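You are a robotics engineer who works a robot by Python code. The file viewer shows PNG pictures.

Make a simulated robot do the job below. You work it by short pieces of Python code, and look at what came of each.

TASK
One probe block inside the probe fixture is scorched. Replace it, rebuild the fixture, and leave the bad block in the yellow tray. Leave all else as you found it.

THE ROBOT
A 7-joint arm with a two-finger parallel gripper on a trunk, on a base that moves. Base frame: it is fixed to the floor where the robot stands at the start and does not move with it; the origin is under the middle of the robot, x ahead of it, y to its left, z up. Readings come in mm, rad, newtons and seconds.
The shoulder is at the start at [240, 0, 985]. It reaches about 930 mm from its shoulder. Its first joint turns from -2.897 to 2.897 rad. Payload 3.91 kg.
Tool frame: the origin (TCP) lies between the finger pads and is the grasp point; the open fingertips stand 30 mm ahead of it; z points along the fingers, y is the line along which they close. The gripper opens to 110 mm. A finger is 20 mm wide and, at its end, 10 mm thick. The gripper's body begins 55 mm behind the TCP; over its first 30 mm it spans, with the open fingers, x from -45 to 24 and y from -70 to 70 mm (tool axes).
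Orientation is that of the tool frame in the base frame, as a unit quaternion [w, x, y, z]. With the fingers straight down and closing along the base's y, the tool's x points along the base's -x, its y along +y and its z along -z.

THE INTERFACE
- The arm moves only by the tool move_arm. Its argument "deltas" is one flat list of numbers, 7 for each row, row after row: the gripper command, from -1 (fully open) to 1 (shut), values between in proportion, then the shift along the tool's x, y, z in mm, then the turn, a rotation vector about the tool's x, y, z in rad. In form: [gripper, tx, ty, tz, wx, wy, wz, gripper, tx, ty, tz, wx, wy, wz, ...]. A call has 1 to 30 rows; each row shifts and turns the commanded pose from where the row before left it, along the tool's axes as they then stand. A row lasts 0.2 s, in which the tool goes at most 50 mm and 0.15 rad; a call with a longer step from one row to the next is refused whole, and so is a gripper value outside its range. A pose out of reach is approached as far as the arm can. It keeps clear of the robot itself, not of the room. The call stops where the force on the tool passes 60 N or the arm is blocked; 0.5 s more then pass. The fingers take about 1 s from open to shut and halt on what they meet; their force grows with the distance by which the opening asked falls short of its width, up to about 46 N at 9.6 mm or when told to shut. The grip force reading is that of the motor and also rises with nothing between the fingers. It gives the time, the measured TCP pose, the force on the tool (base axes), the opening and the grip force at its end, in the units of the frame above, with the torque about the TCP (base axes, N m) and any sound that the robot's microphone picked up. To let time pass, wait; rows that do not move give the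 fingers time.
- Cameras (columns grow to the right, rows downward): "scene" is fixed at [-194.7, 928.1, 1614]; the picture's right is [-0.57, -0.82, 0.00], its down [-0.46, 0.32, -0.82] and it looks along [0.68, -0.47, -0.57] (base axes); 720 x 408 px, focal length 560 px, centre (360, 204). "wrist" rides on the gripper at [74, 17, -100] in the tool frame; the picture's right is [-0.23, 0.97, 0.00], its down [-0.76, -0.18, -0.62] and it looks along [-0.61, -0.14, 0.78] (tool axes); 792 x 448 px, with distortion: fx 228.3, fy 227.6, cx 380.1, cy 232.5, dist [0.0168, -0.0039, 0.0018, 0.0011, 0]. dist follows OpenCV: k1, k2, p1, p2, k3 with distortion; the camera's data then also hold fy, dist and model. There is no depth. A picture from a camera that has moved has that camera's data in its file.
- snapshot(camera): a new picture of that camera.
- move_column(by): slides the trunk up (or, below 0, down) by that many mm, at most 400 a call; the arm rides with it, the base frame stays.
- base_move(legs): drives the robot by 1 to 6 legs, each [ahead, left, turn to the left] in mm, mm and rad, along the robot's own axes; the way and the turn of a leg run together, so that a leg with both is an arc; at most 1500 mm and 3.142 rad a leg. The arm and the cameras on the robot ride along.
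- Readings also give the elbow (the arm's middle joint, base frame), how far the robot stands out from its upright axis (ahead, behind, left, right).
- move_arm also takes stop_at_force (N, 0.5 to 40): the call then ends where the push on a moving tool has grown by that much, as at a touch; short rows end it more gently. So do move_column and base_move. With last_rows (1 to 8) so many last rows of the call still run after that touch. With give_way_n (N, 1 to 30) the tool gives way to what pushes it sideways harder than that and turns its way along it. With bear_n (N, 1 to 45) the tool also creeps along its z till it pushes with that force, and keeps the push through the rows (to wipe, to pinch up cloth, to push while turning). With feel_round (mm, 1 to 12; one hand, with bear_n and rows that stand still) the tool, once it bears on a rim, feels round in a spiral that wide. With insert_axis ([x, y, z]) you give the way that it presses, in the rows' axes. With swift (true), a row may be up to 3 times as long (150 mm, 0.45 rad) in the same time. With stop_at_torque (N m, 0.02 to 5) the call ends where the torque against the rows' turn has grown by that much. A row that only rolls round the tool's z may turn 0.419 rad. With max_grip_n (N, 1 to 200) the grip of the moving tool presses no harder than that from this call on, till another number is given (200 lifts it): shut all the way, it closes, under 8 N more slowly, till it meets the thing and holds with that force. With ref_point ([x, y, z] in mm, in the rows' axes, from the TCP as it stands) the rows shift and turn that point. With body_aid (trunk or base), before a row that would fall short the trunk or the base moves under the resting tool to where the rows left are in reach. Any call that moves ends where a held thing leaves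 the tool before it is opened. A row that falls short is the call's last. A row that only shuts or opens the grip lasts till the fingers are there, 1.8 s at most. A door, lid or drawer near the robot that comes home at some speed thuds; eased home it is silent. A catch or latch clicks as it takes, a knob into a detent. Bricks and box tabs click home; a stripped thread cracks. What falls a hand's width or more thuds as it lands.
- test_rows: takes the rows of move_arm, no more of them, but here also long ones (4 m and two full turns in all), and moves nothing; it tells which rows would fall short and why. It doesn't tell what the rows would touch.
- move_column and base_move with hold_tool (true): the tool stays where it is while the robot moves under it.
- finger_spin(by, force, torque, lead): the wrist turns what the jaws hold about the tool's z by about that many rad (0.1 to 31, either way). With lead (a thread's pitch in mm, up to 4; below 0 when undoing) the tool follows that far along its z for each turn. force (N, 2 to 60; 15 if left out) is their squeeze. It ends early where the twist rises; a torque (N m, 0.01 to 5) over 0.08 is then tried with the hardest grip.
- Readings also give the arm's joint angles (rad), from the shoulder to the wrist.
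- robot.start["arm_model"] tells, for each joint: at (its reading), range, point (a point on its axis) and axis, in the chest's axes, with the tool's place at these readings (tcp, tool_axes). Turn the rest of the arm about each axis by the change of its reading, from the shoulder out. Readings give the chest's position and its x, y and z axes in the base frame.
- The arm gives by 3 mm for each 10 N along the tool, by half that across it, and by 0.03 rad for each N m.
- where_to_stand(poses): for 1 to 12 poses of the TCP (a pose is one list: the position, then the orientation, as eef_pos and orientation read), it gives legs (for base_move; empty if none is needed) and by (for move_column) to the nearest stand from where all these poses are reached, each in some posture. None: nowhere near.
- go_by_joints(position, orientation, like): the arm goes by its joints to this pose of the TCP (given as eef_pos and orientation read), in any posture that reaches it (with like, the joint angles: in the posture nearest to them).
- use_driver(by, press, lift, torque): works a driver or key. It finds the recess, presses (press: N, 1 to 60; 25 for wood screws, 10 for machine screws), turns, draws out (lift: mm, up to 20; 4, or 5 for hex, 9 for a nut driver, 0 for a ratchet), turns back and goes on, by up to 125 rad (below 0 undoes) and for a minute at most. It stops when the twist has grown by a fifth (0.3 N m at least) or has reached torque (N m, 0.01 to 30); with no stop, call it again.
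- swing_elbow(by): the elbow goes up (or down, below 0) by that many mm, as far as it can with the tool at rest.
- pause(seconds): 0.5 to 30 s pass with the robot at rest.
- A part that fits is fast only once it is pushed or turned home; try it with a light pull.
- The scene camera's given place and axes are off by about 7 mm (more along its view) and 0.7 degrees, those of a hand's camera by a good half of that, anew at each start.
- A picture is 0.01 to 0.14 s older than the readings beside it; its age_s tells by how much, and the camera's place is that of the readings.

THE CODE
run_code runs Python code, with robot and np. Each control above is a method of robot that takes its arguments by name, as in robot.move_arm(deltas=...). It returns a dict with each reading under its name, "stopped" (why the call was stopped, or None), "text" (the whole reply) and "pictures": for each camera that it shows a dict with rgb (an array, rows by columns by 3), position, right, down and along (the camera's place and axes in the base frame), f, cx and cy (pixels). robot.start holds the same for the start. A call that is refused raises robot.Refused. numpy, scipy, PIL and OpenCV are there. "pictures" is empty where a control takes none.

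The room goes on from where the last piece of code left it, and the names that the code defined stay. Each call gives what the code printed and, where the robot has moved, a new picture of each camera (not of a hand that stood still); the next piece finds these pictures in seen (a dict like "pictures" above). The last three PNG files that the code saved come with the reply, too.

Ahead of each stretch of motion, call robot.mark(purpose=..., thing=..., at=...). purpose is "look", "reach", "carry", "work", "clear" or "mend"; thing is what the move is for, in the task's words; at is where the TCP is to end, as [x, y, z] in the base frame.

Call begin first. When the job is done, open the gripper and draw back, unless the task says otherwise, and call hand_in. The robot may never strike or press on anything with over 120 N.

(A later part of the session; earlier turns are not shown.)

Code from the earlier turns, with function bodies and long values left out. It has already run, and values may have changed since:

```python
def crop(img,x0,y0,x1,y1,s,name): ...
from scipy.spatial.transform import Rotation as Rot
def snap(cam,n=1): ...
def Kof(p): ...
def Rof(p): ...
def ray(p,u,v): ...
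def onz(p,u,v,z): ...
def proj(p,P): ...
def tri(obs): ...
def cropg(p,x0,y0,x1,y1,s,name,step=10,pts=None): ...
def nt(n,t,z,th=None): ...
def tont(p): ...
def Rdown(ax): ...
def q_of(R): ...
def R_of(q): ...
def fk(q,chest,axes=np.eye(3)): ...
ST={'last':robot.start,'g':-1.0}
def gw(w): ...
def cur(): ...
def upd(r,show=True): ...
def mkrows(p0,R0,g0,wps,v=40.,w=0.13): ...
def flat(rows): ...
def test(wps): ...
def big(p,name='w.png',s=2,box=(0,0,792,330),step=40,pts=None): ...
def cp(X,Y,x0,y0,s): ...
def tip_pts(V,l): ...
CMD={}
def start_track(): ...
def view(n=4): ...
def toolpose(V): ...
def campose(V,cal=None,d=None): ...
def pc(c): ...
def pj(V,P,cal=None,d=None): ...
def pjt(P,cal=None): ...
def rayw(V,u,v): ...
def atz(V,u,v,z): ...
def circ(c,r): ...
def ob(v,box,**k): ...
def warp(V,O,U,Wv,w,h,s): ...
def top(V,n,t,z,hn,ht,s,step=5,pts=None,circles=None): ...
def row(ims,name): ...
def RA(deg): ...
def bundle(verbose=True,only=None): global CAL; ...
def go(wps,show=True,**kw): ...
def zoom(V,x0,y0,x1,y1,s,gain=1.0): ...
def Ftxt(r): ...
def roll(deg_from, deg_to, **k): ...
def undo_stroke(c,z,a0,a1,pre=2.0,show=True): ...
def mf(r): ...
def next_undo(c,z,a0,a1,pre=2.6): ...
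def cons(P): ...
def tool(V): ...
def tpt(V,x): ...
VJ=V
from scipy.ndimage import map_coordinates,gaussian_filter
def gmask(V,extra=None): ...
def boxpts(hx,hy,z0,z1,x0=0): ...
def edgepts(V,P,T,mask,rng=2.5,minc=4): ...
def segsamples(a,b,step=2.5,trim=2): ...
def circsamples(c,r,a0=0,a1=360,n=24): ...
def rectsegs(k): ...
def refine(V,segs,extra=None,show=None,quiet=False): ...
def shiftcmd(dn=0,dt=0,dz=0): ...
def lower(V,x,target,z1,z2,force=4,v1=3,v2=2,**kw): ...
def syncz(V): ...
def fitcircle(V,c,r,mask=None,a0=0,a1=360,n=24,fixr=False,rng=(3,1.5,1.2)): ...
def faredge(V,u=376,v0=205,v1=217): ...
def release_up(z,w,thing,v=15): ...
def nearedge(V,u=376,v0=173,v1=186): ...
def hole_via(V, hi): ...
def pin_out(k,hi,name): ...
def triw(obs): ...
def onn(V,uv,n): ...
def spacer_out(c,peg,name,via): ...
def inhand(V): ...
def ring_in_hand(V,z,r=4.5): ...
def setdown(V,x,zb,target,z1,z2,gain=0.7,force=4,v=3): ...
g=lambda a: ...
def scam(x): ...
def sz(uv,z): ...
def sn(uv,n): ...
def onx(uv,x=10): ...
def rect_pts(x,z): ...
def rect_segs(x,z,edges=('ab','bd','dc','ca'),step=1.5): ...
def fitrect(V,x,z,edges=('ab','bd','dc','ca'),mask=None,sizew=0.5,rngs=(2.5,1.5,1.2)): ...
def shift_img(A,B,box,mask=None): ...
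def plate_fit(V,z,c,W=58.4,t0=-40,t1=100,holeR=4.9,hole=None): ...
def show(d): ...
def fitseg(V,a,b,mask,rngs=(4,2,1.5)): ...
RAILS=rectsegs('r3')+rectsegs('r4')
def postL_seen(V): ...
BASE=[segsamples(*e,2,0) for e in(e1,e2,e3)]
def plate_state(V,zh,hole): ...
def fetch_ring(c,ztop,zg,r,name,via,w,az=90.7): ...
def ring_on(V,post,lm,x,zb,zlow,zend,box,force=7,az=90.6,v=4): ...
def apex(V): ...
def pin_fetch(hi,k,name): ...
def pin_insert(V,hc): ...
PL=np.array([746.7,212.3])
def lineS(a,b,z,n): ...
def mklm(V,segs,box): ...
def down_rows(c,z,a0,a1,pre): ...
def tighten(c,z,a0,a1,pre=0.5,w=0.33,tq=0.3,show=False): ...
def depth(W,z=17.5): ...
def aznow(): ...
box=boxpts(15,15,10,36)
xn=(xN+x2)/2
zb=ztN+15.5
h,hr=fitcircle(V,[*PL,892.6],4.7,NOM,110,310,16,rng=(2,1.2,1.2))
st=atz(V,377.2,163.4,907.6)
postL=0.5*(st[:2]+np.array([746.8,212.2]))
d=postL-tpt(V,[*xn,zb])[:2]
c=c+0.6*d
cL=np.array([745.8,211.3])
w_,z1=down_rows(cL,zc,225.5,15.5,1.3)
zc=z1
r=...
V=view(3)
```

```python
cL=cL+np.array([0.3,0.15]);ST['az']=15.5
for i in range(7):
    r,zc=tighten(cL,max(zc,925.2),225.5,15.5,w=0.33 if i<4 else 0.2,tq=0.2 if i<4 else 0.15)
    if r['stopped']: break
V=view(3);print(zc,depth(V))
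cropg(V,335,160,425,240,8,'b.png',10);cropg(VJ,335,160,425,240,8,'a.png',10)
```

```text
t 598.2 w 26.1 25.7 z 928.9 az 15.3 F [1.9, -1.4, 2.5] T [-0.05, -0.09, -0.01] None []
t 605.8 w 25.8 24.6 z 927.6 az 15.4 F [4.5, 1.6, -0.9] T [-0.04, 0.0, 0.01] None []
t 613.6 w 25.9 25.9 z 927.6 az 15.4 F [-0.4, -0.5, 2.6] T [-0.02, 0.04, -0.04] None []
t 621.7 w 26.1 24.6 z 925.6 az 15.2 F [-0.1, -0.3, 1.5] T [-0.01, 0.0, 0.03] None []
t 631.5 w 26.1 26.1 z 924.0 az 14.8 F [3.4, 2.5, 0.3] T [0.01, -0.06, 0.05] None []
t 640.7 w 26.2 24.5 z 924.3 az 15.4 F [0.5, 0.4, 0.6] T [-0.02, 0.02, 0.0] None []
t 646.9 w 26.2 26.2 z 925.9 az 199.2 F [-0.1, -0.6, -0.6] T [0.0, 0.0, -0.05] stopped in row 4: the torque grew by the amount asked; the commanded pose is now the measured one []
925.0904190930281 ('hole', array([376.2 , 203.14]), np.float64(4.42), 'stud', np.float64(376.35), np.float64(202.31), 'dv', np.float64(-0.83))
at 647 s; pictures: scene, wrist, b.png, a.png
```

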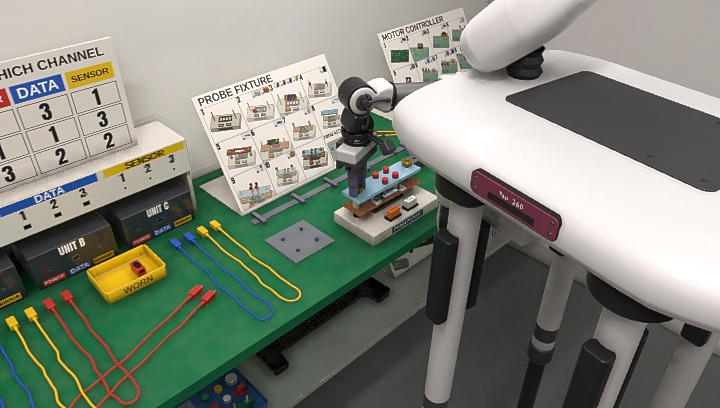

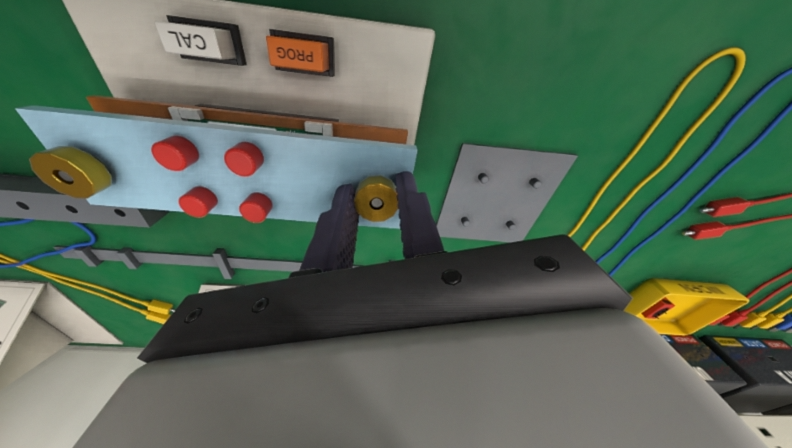

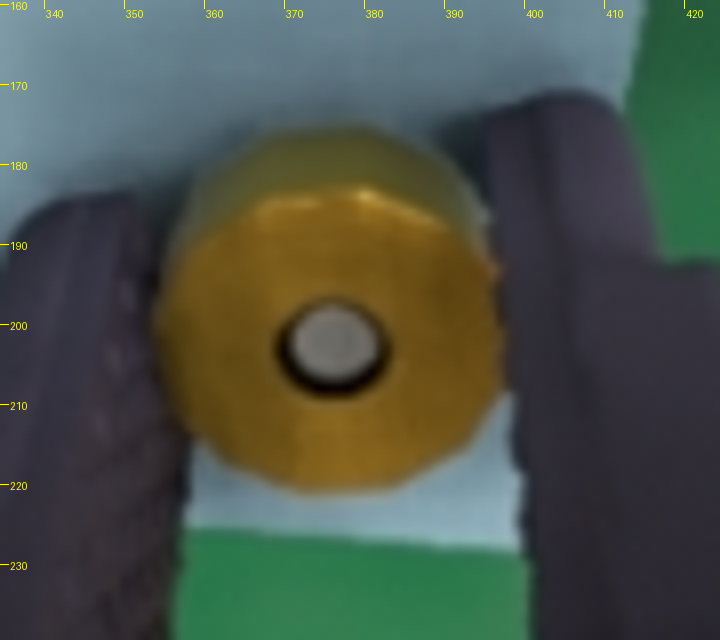

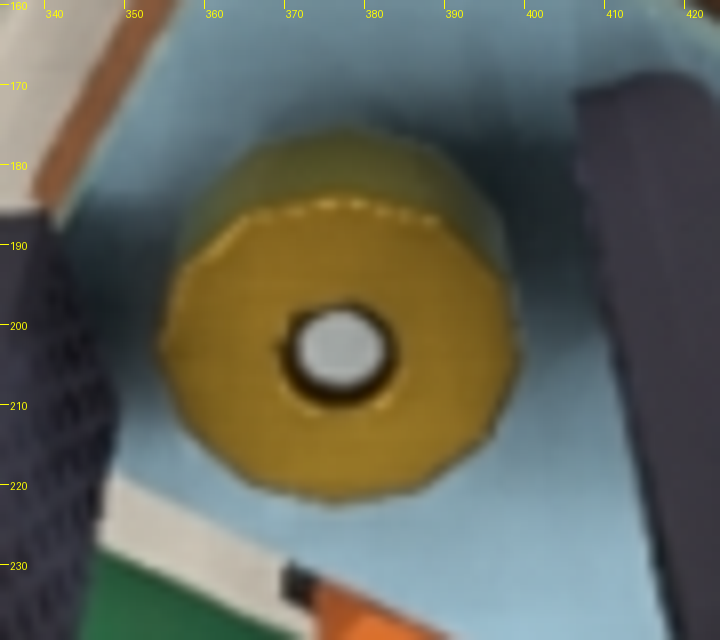

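```python
p_,R_=cur();CMD['p'],CMD['R']=p_.copy(),R_.copy();a=aznow();print(a)
r=go([dict(g=1,n=2),dict(R=R_@Rot.from_rotvec([0,0,0.8]).as_matrix(),w=0.035)],stop_at_torque=0.28,max_grip_n=32)
print(aznow());V3=view(3);print(depth(V3))
cropg(V3,335,160,425,240,8,'b.png',10)
```

```text
199.20058232672847
t 652.5 nt [746.26 212.06 925.9 ] tilt [-1.7  4.1] az 161.43 F [-0.4, 0.8, 0.1] T [0.01, 0.0, -0.22] w 24.3 gf 24.3 stop stopped in row 23: the torque grew by the amount asked; the commanded pose is now the measured one {}
   err [0.05 0.3  0.  ] [2.4 0.8 0. ] q [1.101, 1.885, -1.19, 2.379, -1.08, 1.59, -1.635]
161.42449514050475
('hole', array([376.23, 203.03]), np.float64(4.4), 'stud', np.float64(376.31), np.float64(202.95), 'dv', np.float64(-0.08))
at 653 s; pictures: scene, wrist, b.png
```

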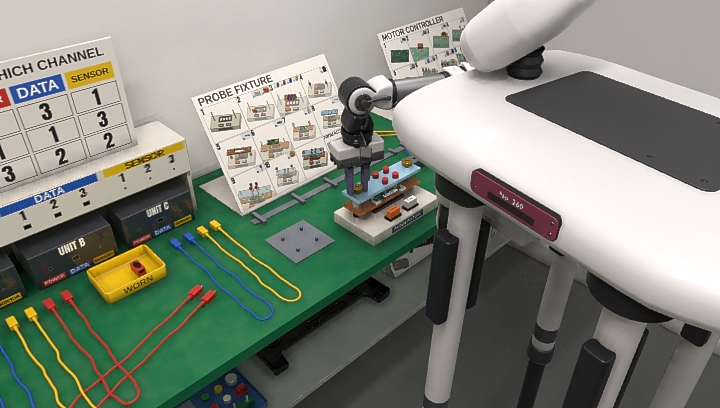

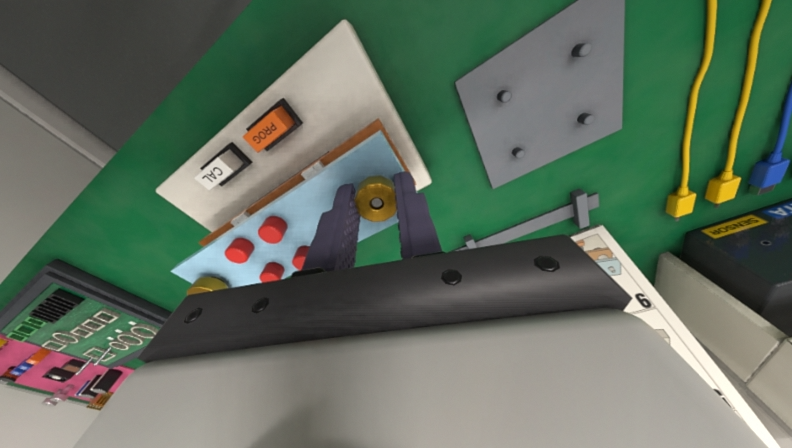

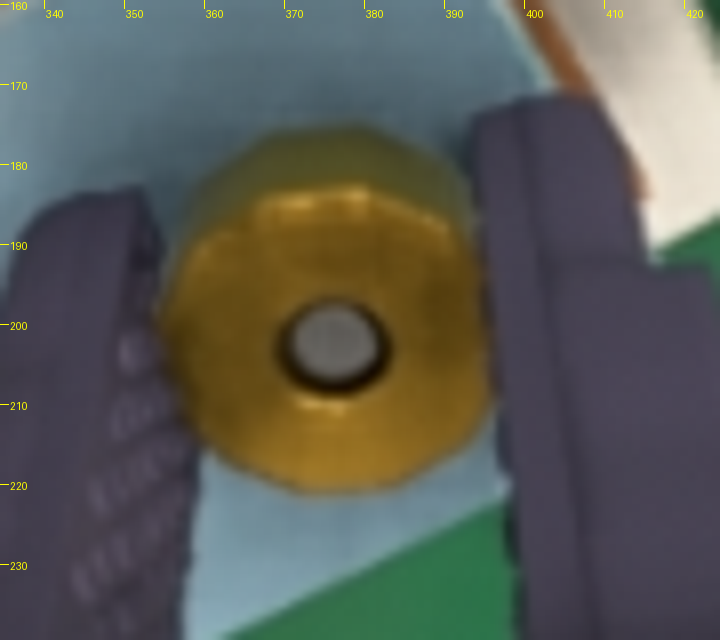

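```python
p_,R_=cur();CMD['p'],CMD['R']=p_.copy(),R_.copy();c=tont(p_)
robot.mark(purpose='clear',thing='probe fixture',at=list(nt(705,140,1030)))
r=go([dict(g=gw(40)),dict(p=nt(c[0],c[1],955),v=15),dict(p=nt(725,175,1005),R=RA(172),v=35,g=-1),dict(p=nt(705,140,1030),R=RA(180),v=25,g=-1),dict(n=2)],max_grip_n=200)
VF=view(6);SF=snap('scene',6)
cropg(VF,230,90,530,260,5,'a.png',20)
from PIL import Image
a0=Image.fromarray(robot.start['pictures']['scene']['rgb']);a1=Image.fromarray(np.clip(SF['rgb'],0,255).astype(np.uint8))
W=Image.new('RGB',(1440,1632));W.paste(a0.resize((1440,816),Image.LANCZOS),(0,0));W.paste(a1.resize((1440,816),Image.LANCZOS),(0,816));W.save('b.png')
```

```text
t 655.0 nt [ 704.43  139.42 1030.4 ] tilt [-1.8 -2.2] az -179.42 F [-0.2, -0.4, 0.4] T [0.0, -0.04, -0.02] w 109.9 gf 0.1 stop None {}
   err [-0.57 -0.58  0.4 ] [-1.8  2.2 10.2] q [1.34, 1.88, -0.864, 2.276, -0.853, 1.85, -2.159]
   >> {'mean force: [-0.21, -0.68, 0.2]'}
at 655 s; pictures: scene, wrist, a.png, b.png
```

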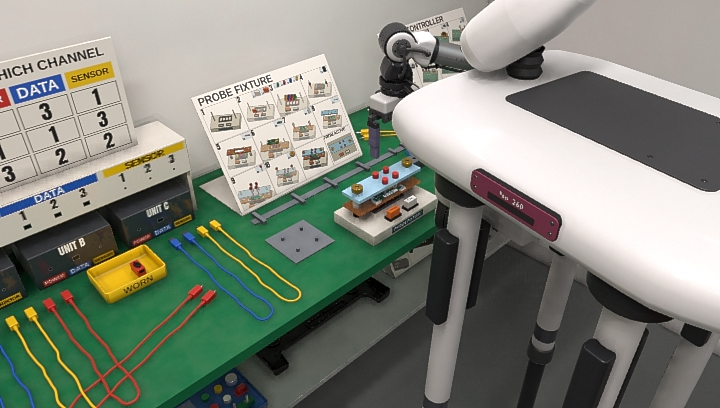

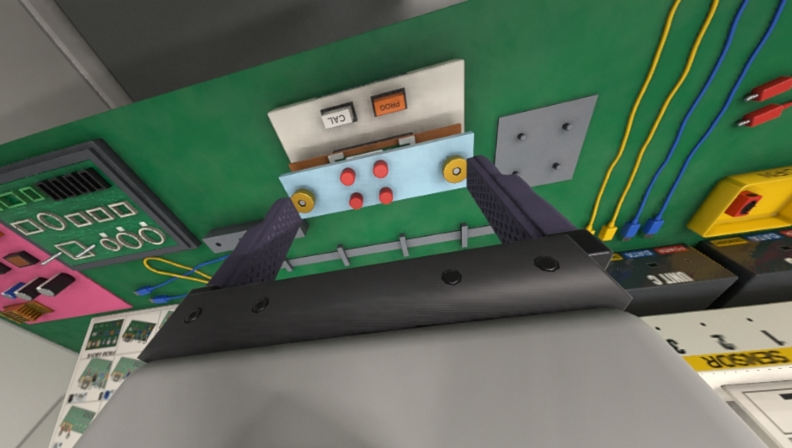

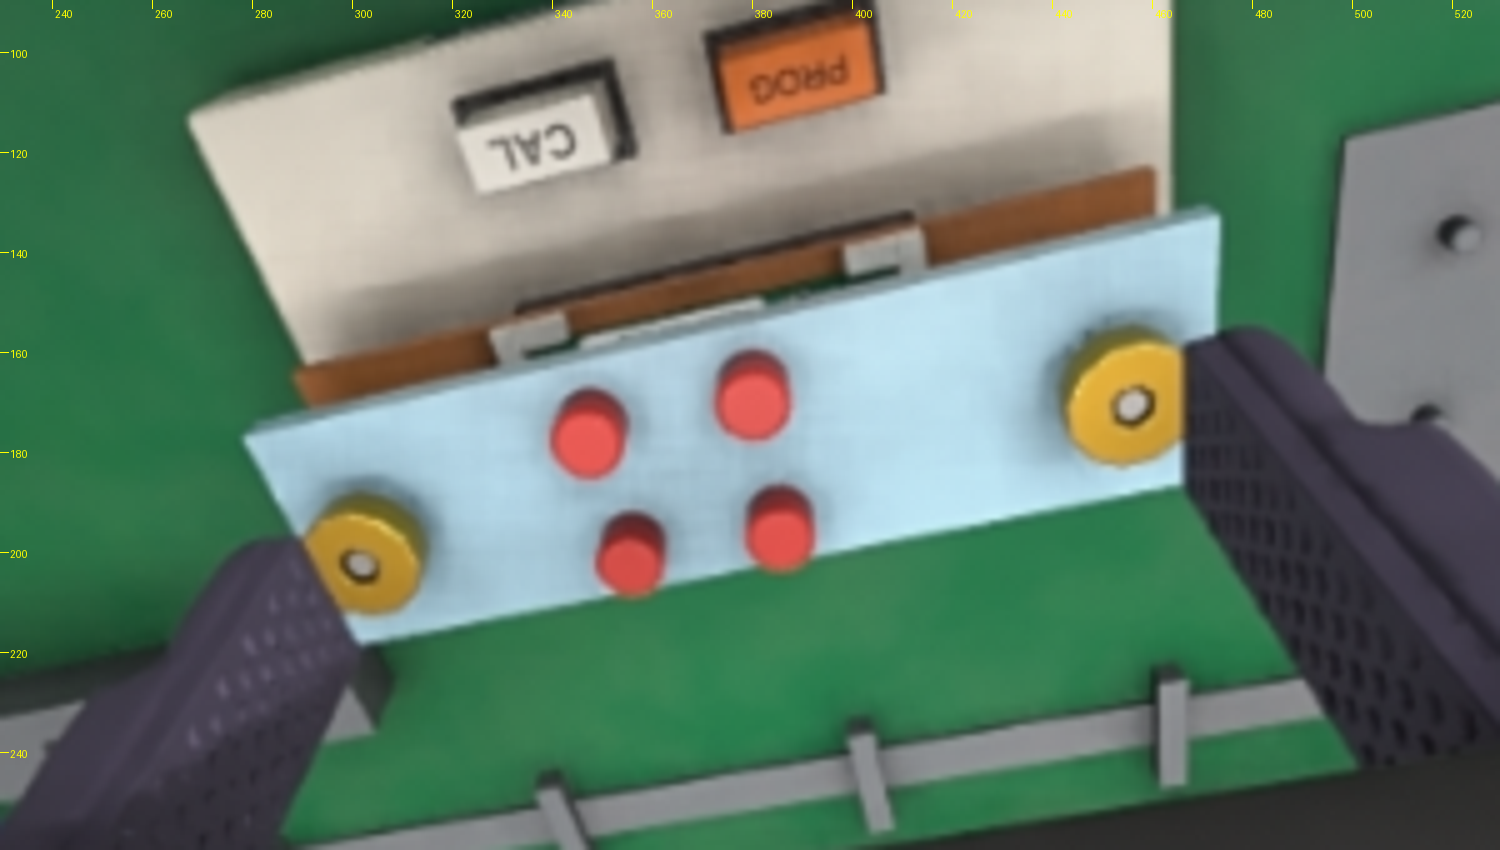

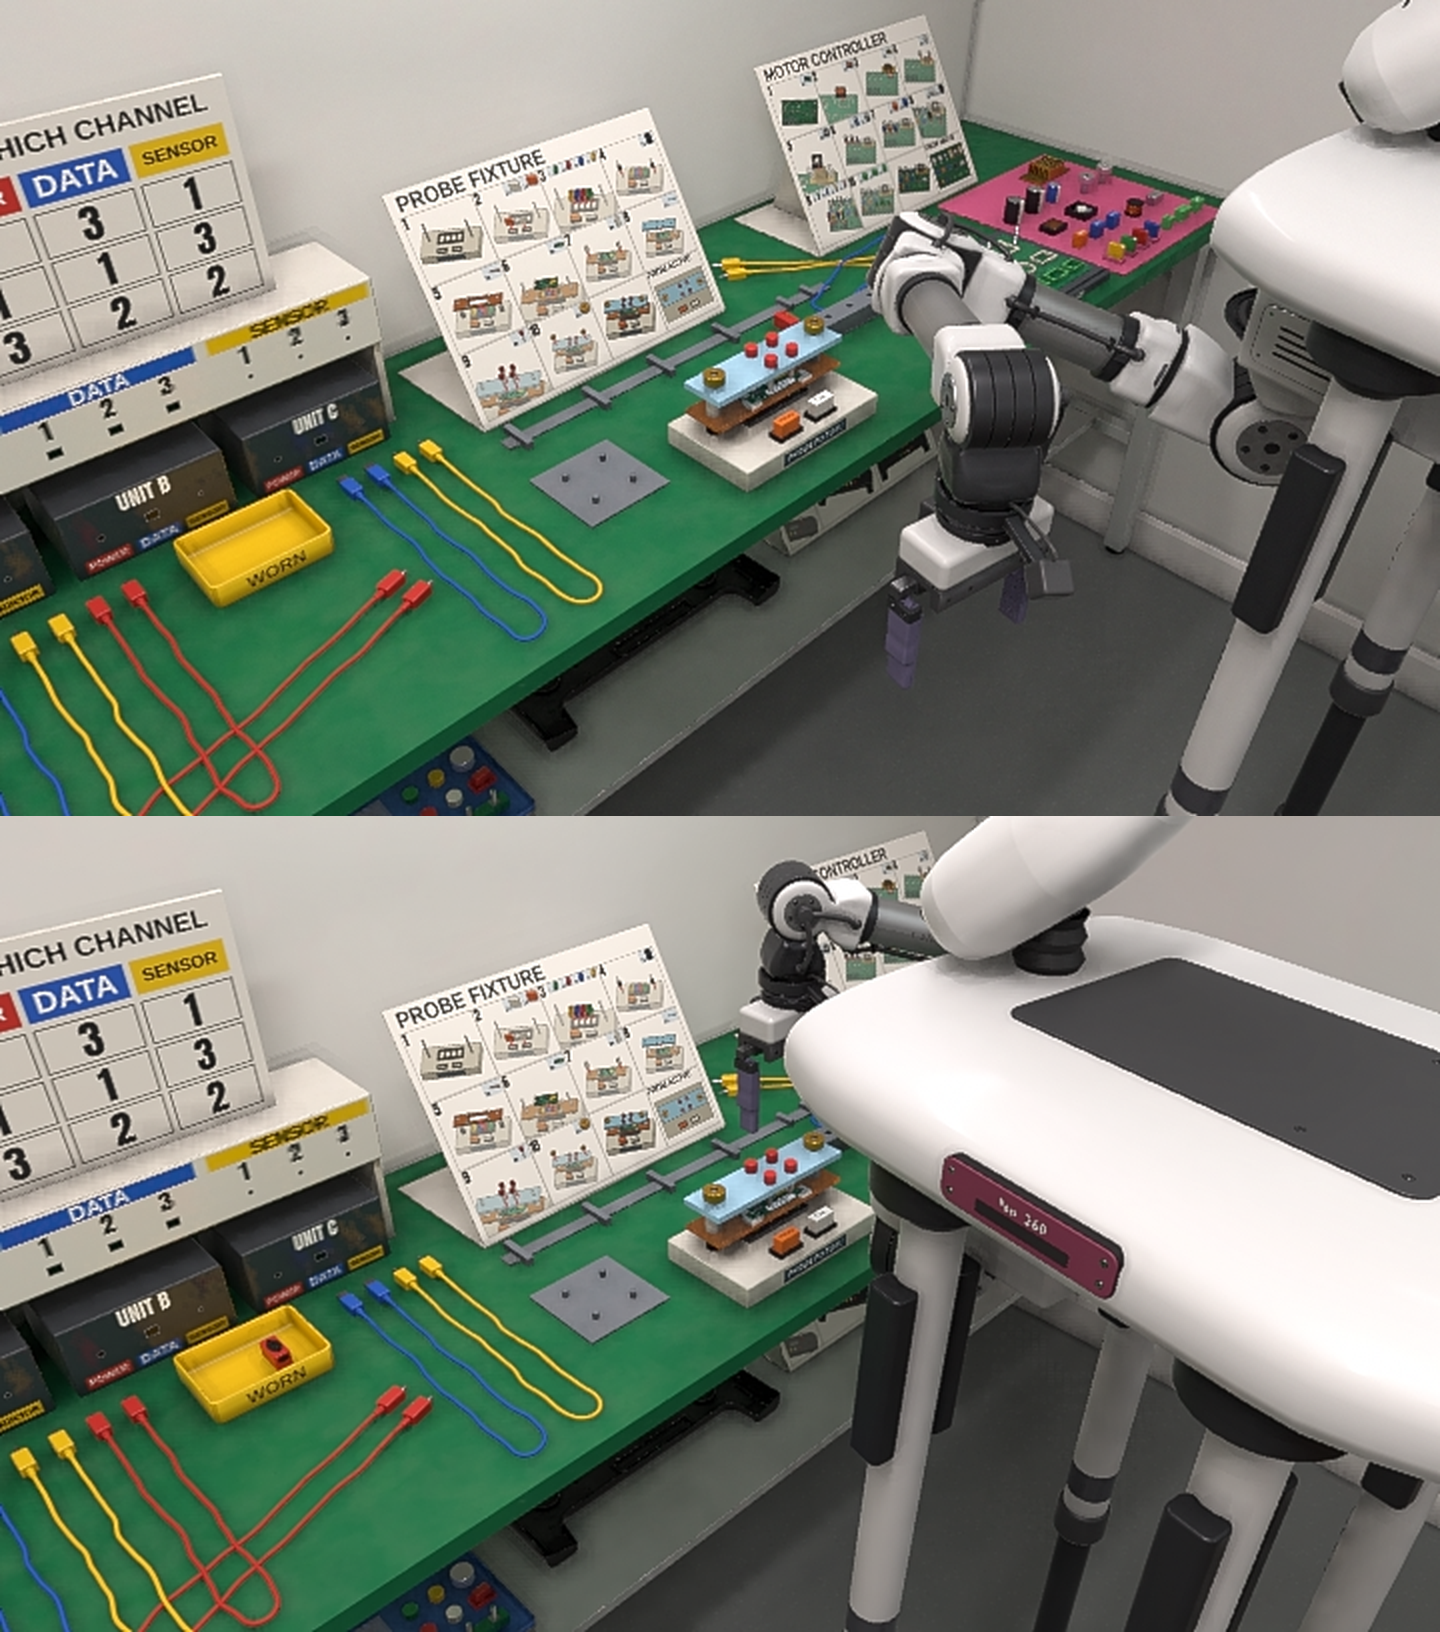

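```python
bx=(325,145,445,255)
W=Image.new('RGB',(1920,880));W.paste(a0.crop(bx).resize((960,880),Image.LANCZOS),(0,0));W.paste(a1.crop(bx).resize((960,880),Image.LANCZOS),(960,0));W.save('a.png')
A0=np.asarray(a0).astype(float);A1=np.asarray(a1).astype(float);g=A0[200:400,0:330].mean()/A1[200:400,0:330].mean()
D=np.abs(gaussian_filter(A0-A1*g,(0.7,0.7,0))).max(2);Image.fromarray(np.clip(D*4,0,255).astype(np.uint8)).resize((1440,816)).save('b.png')
```

```text
at 655 s; pictures: a.png, b.png
```

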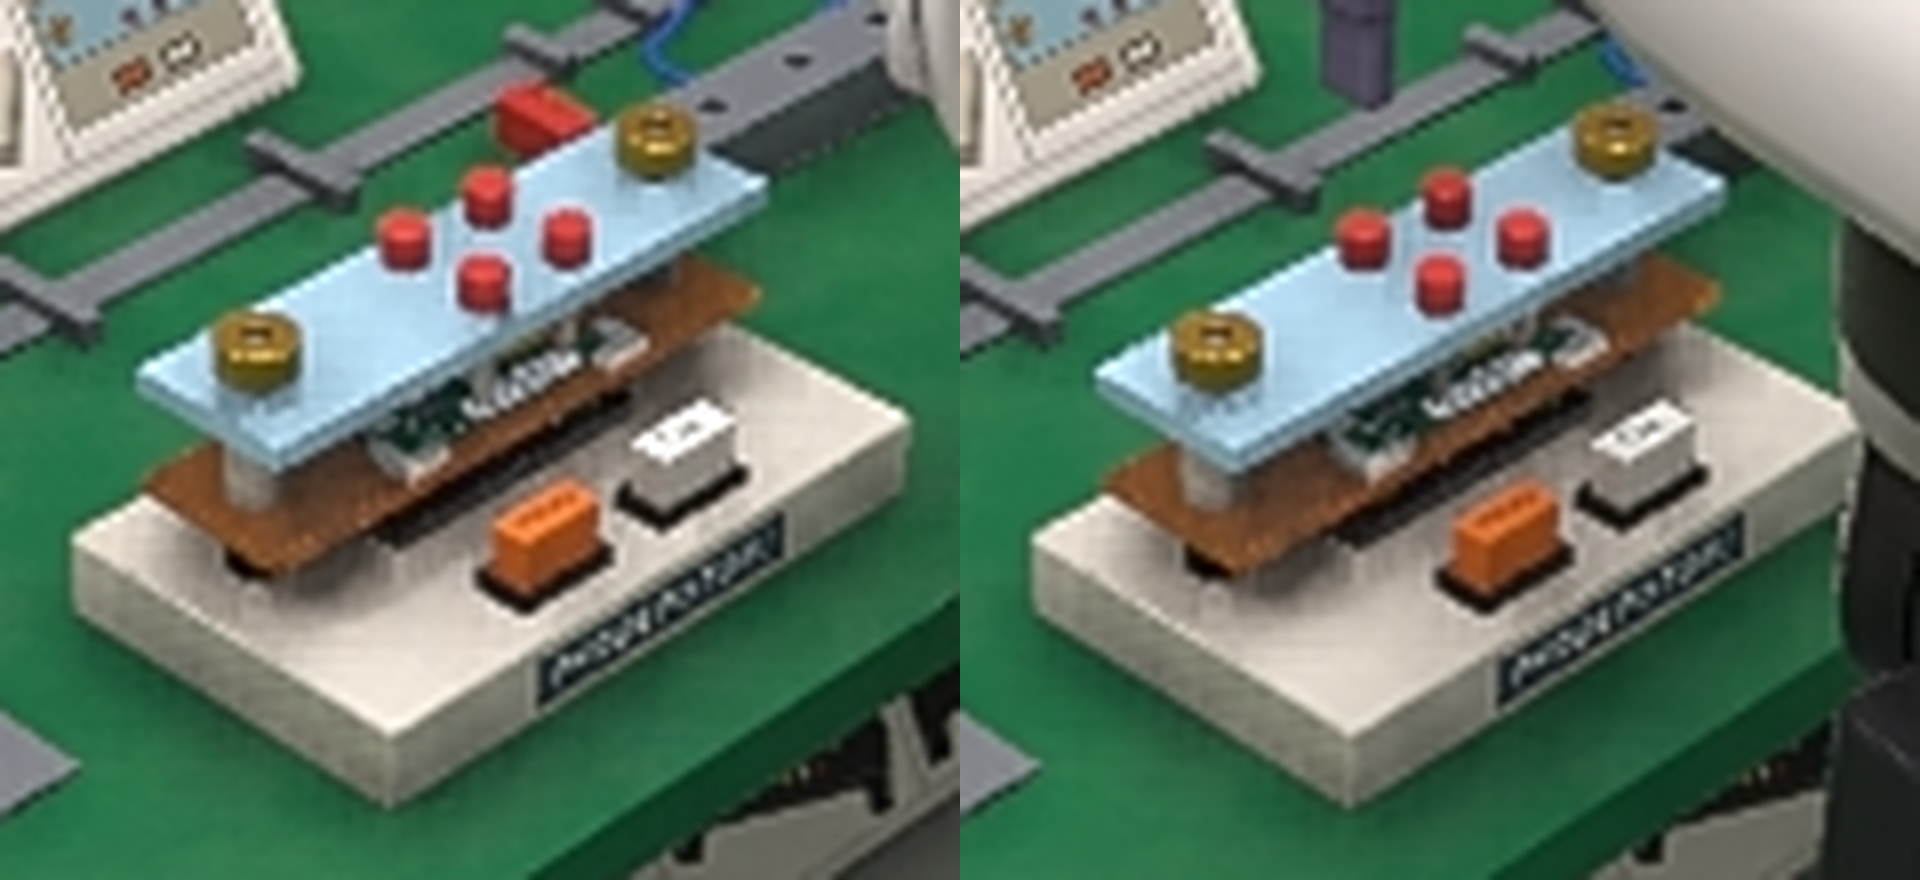

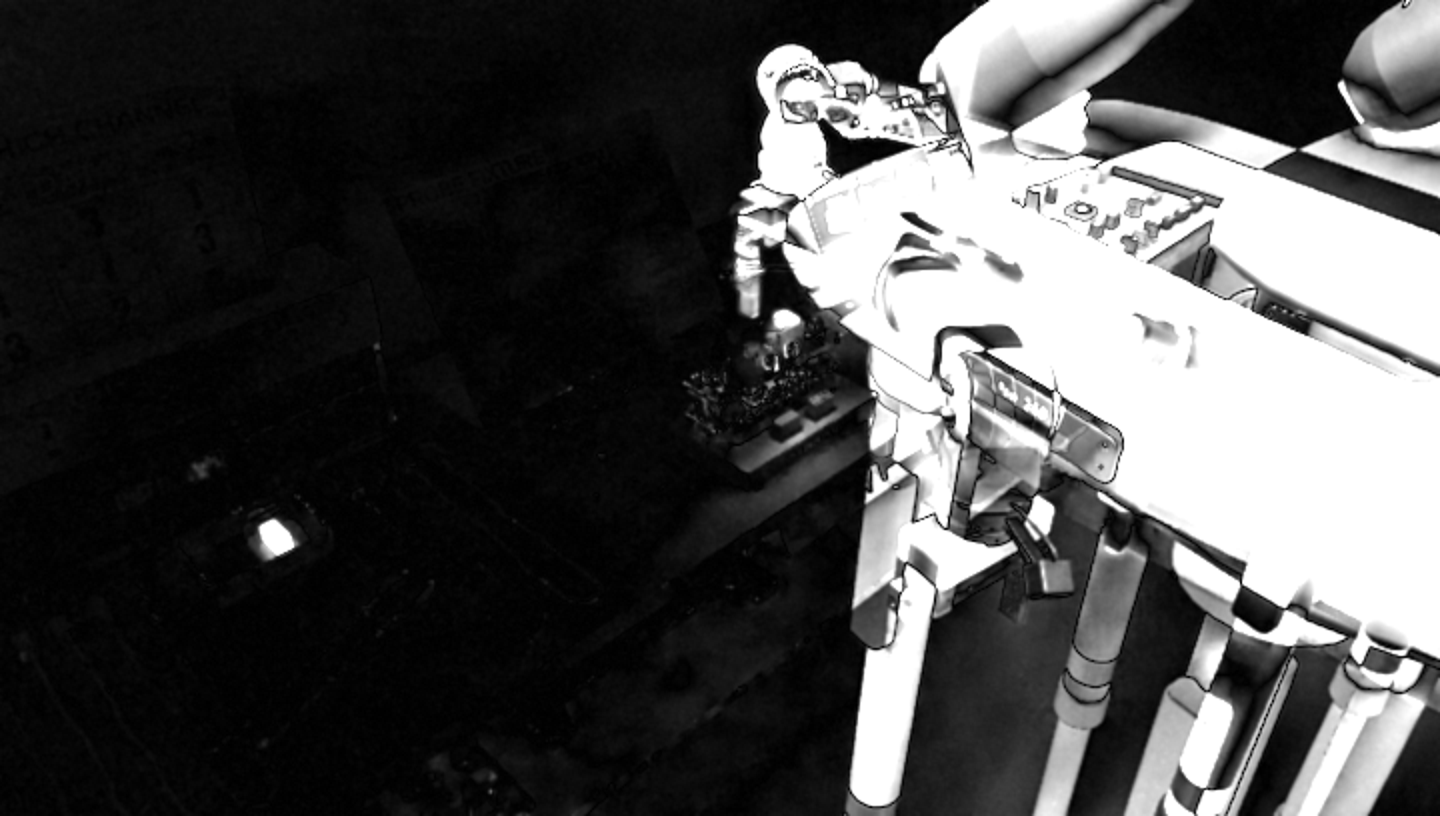

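Request:
hand_in()

```text
Handed in.
```

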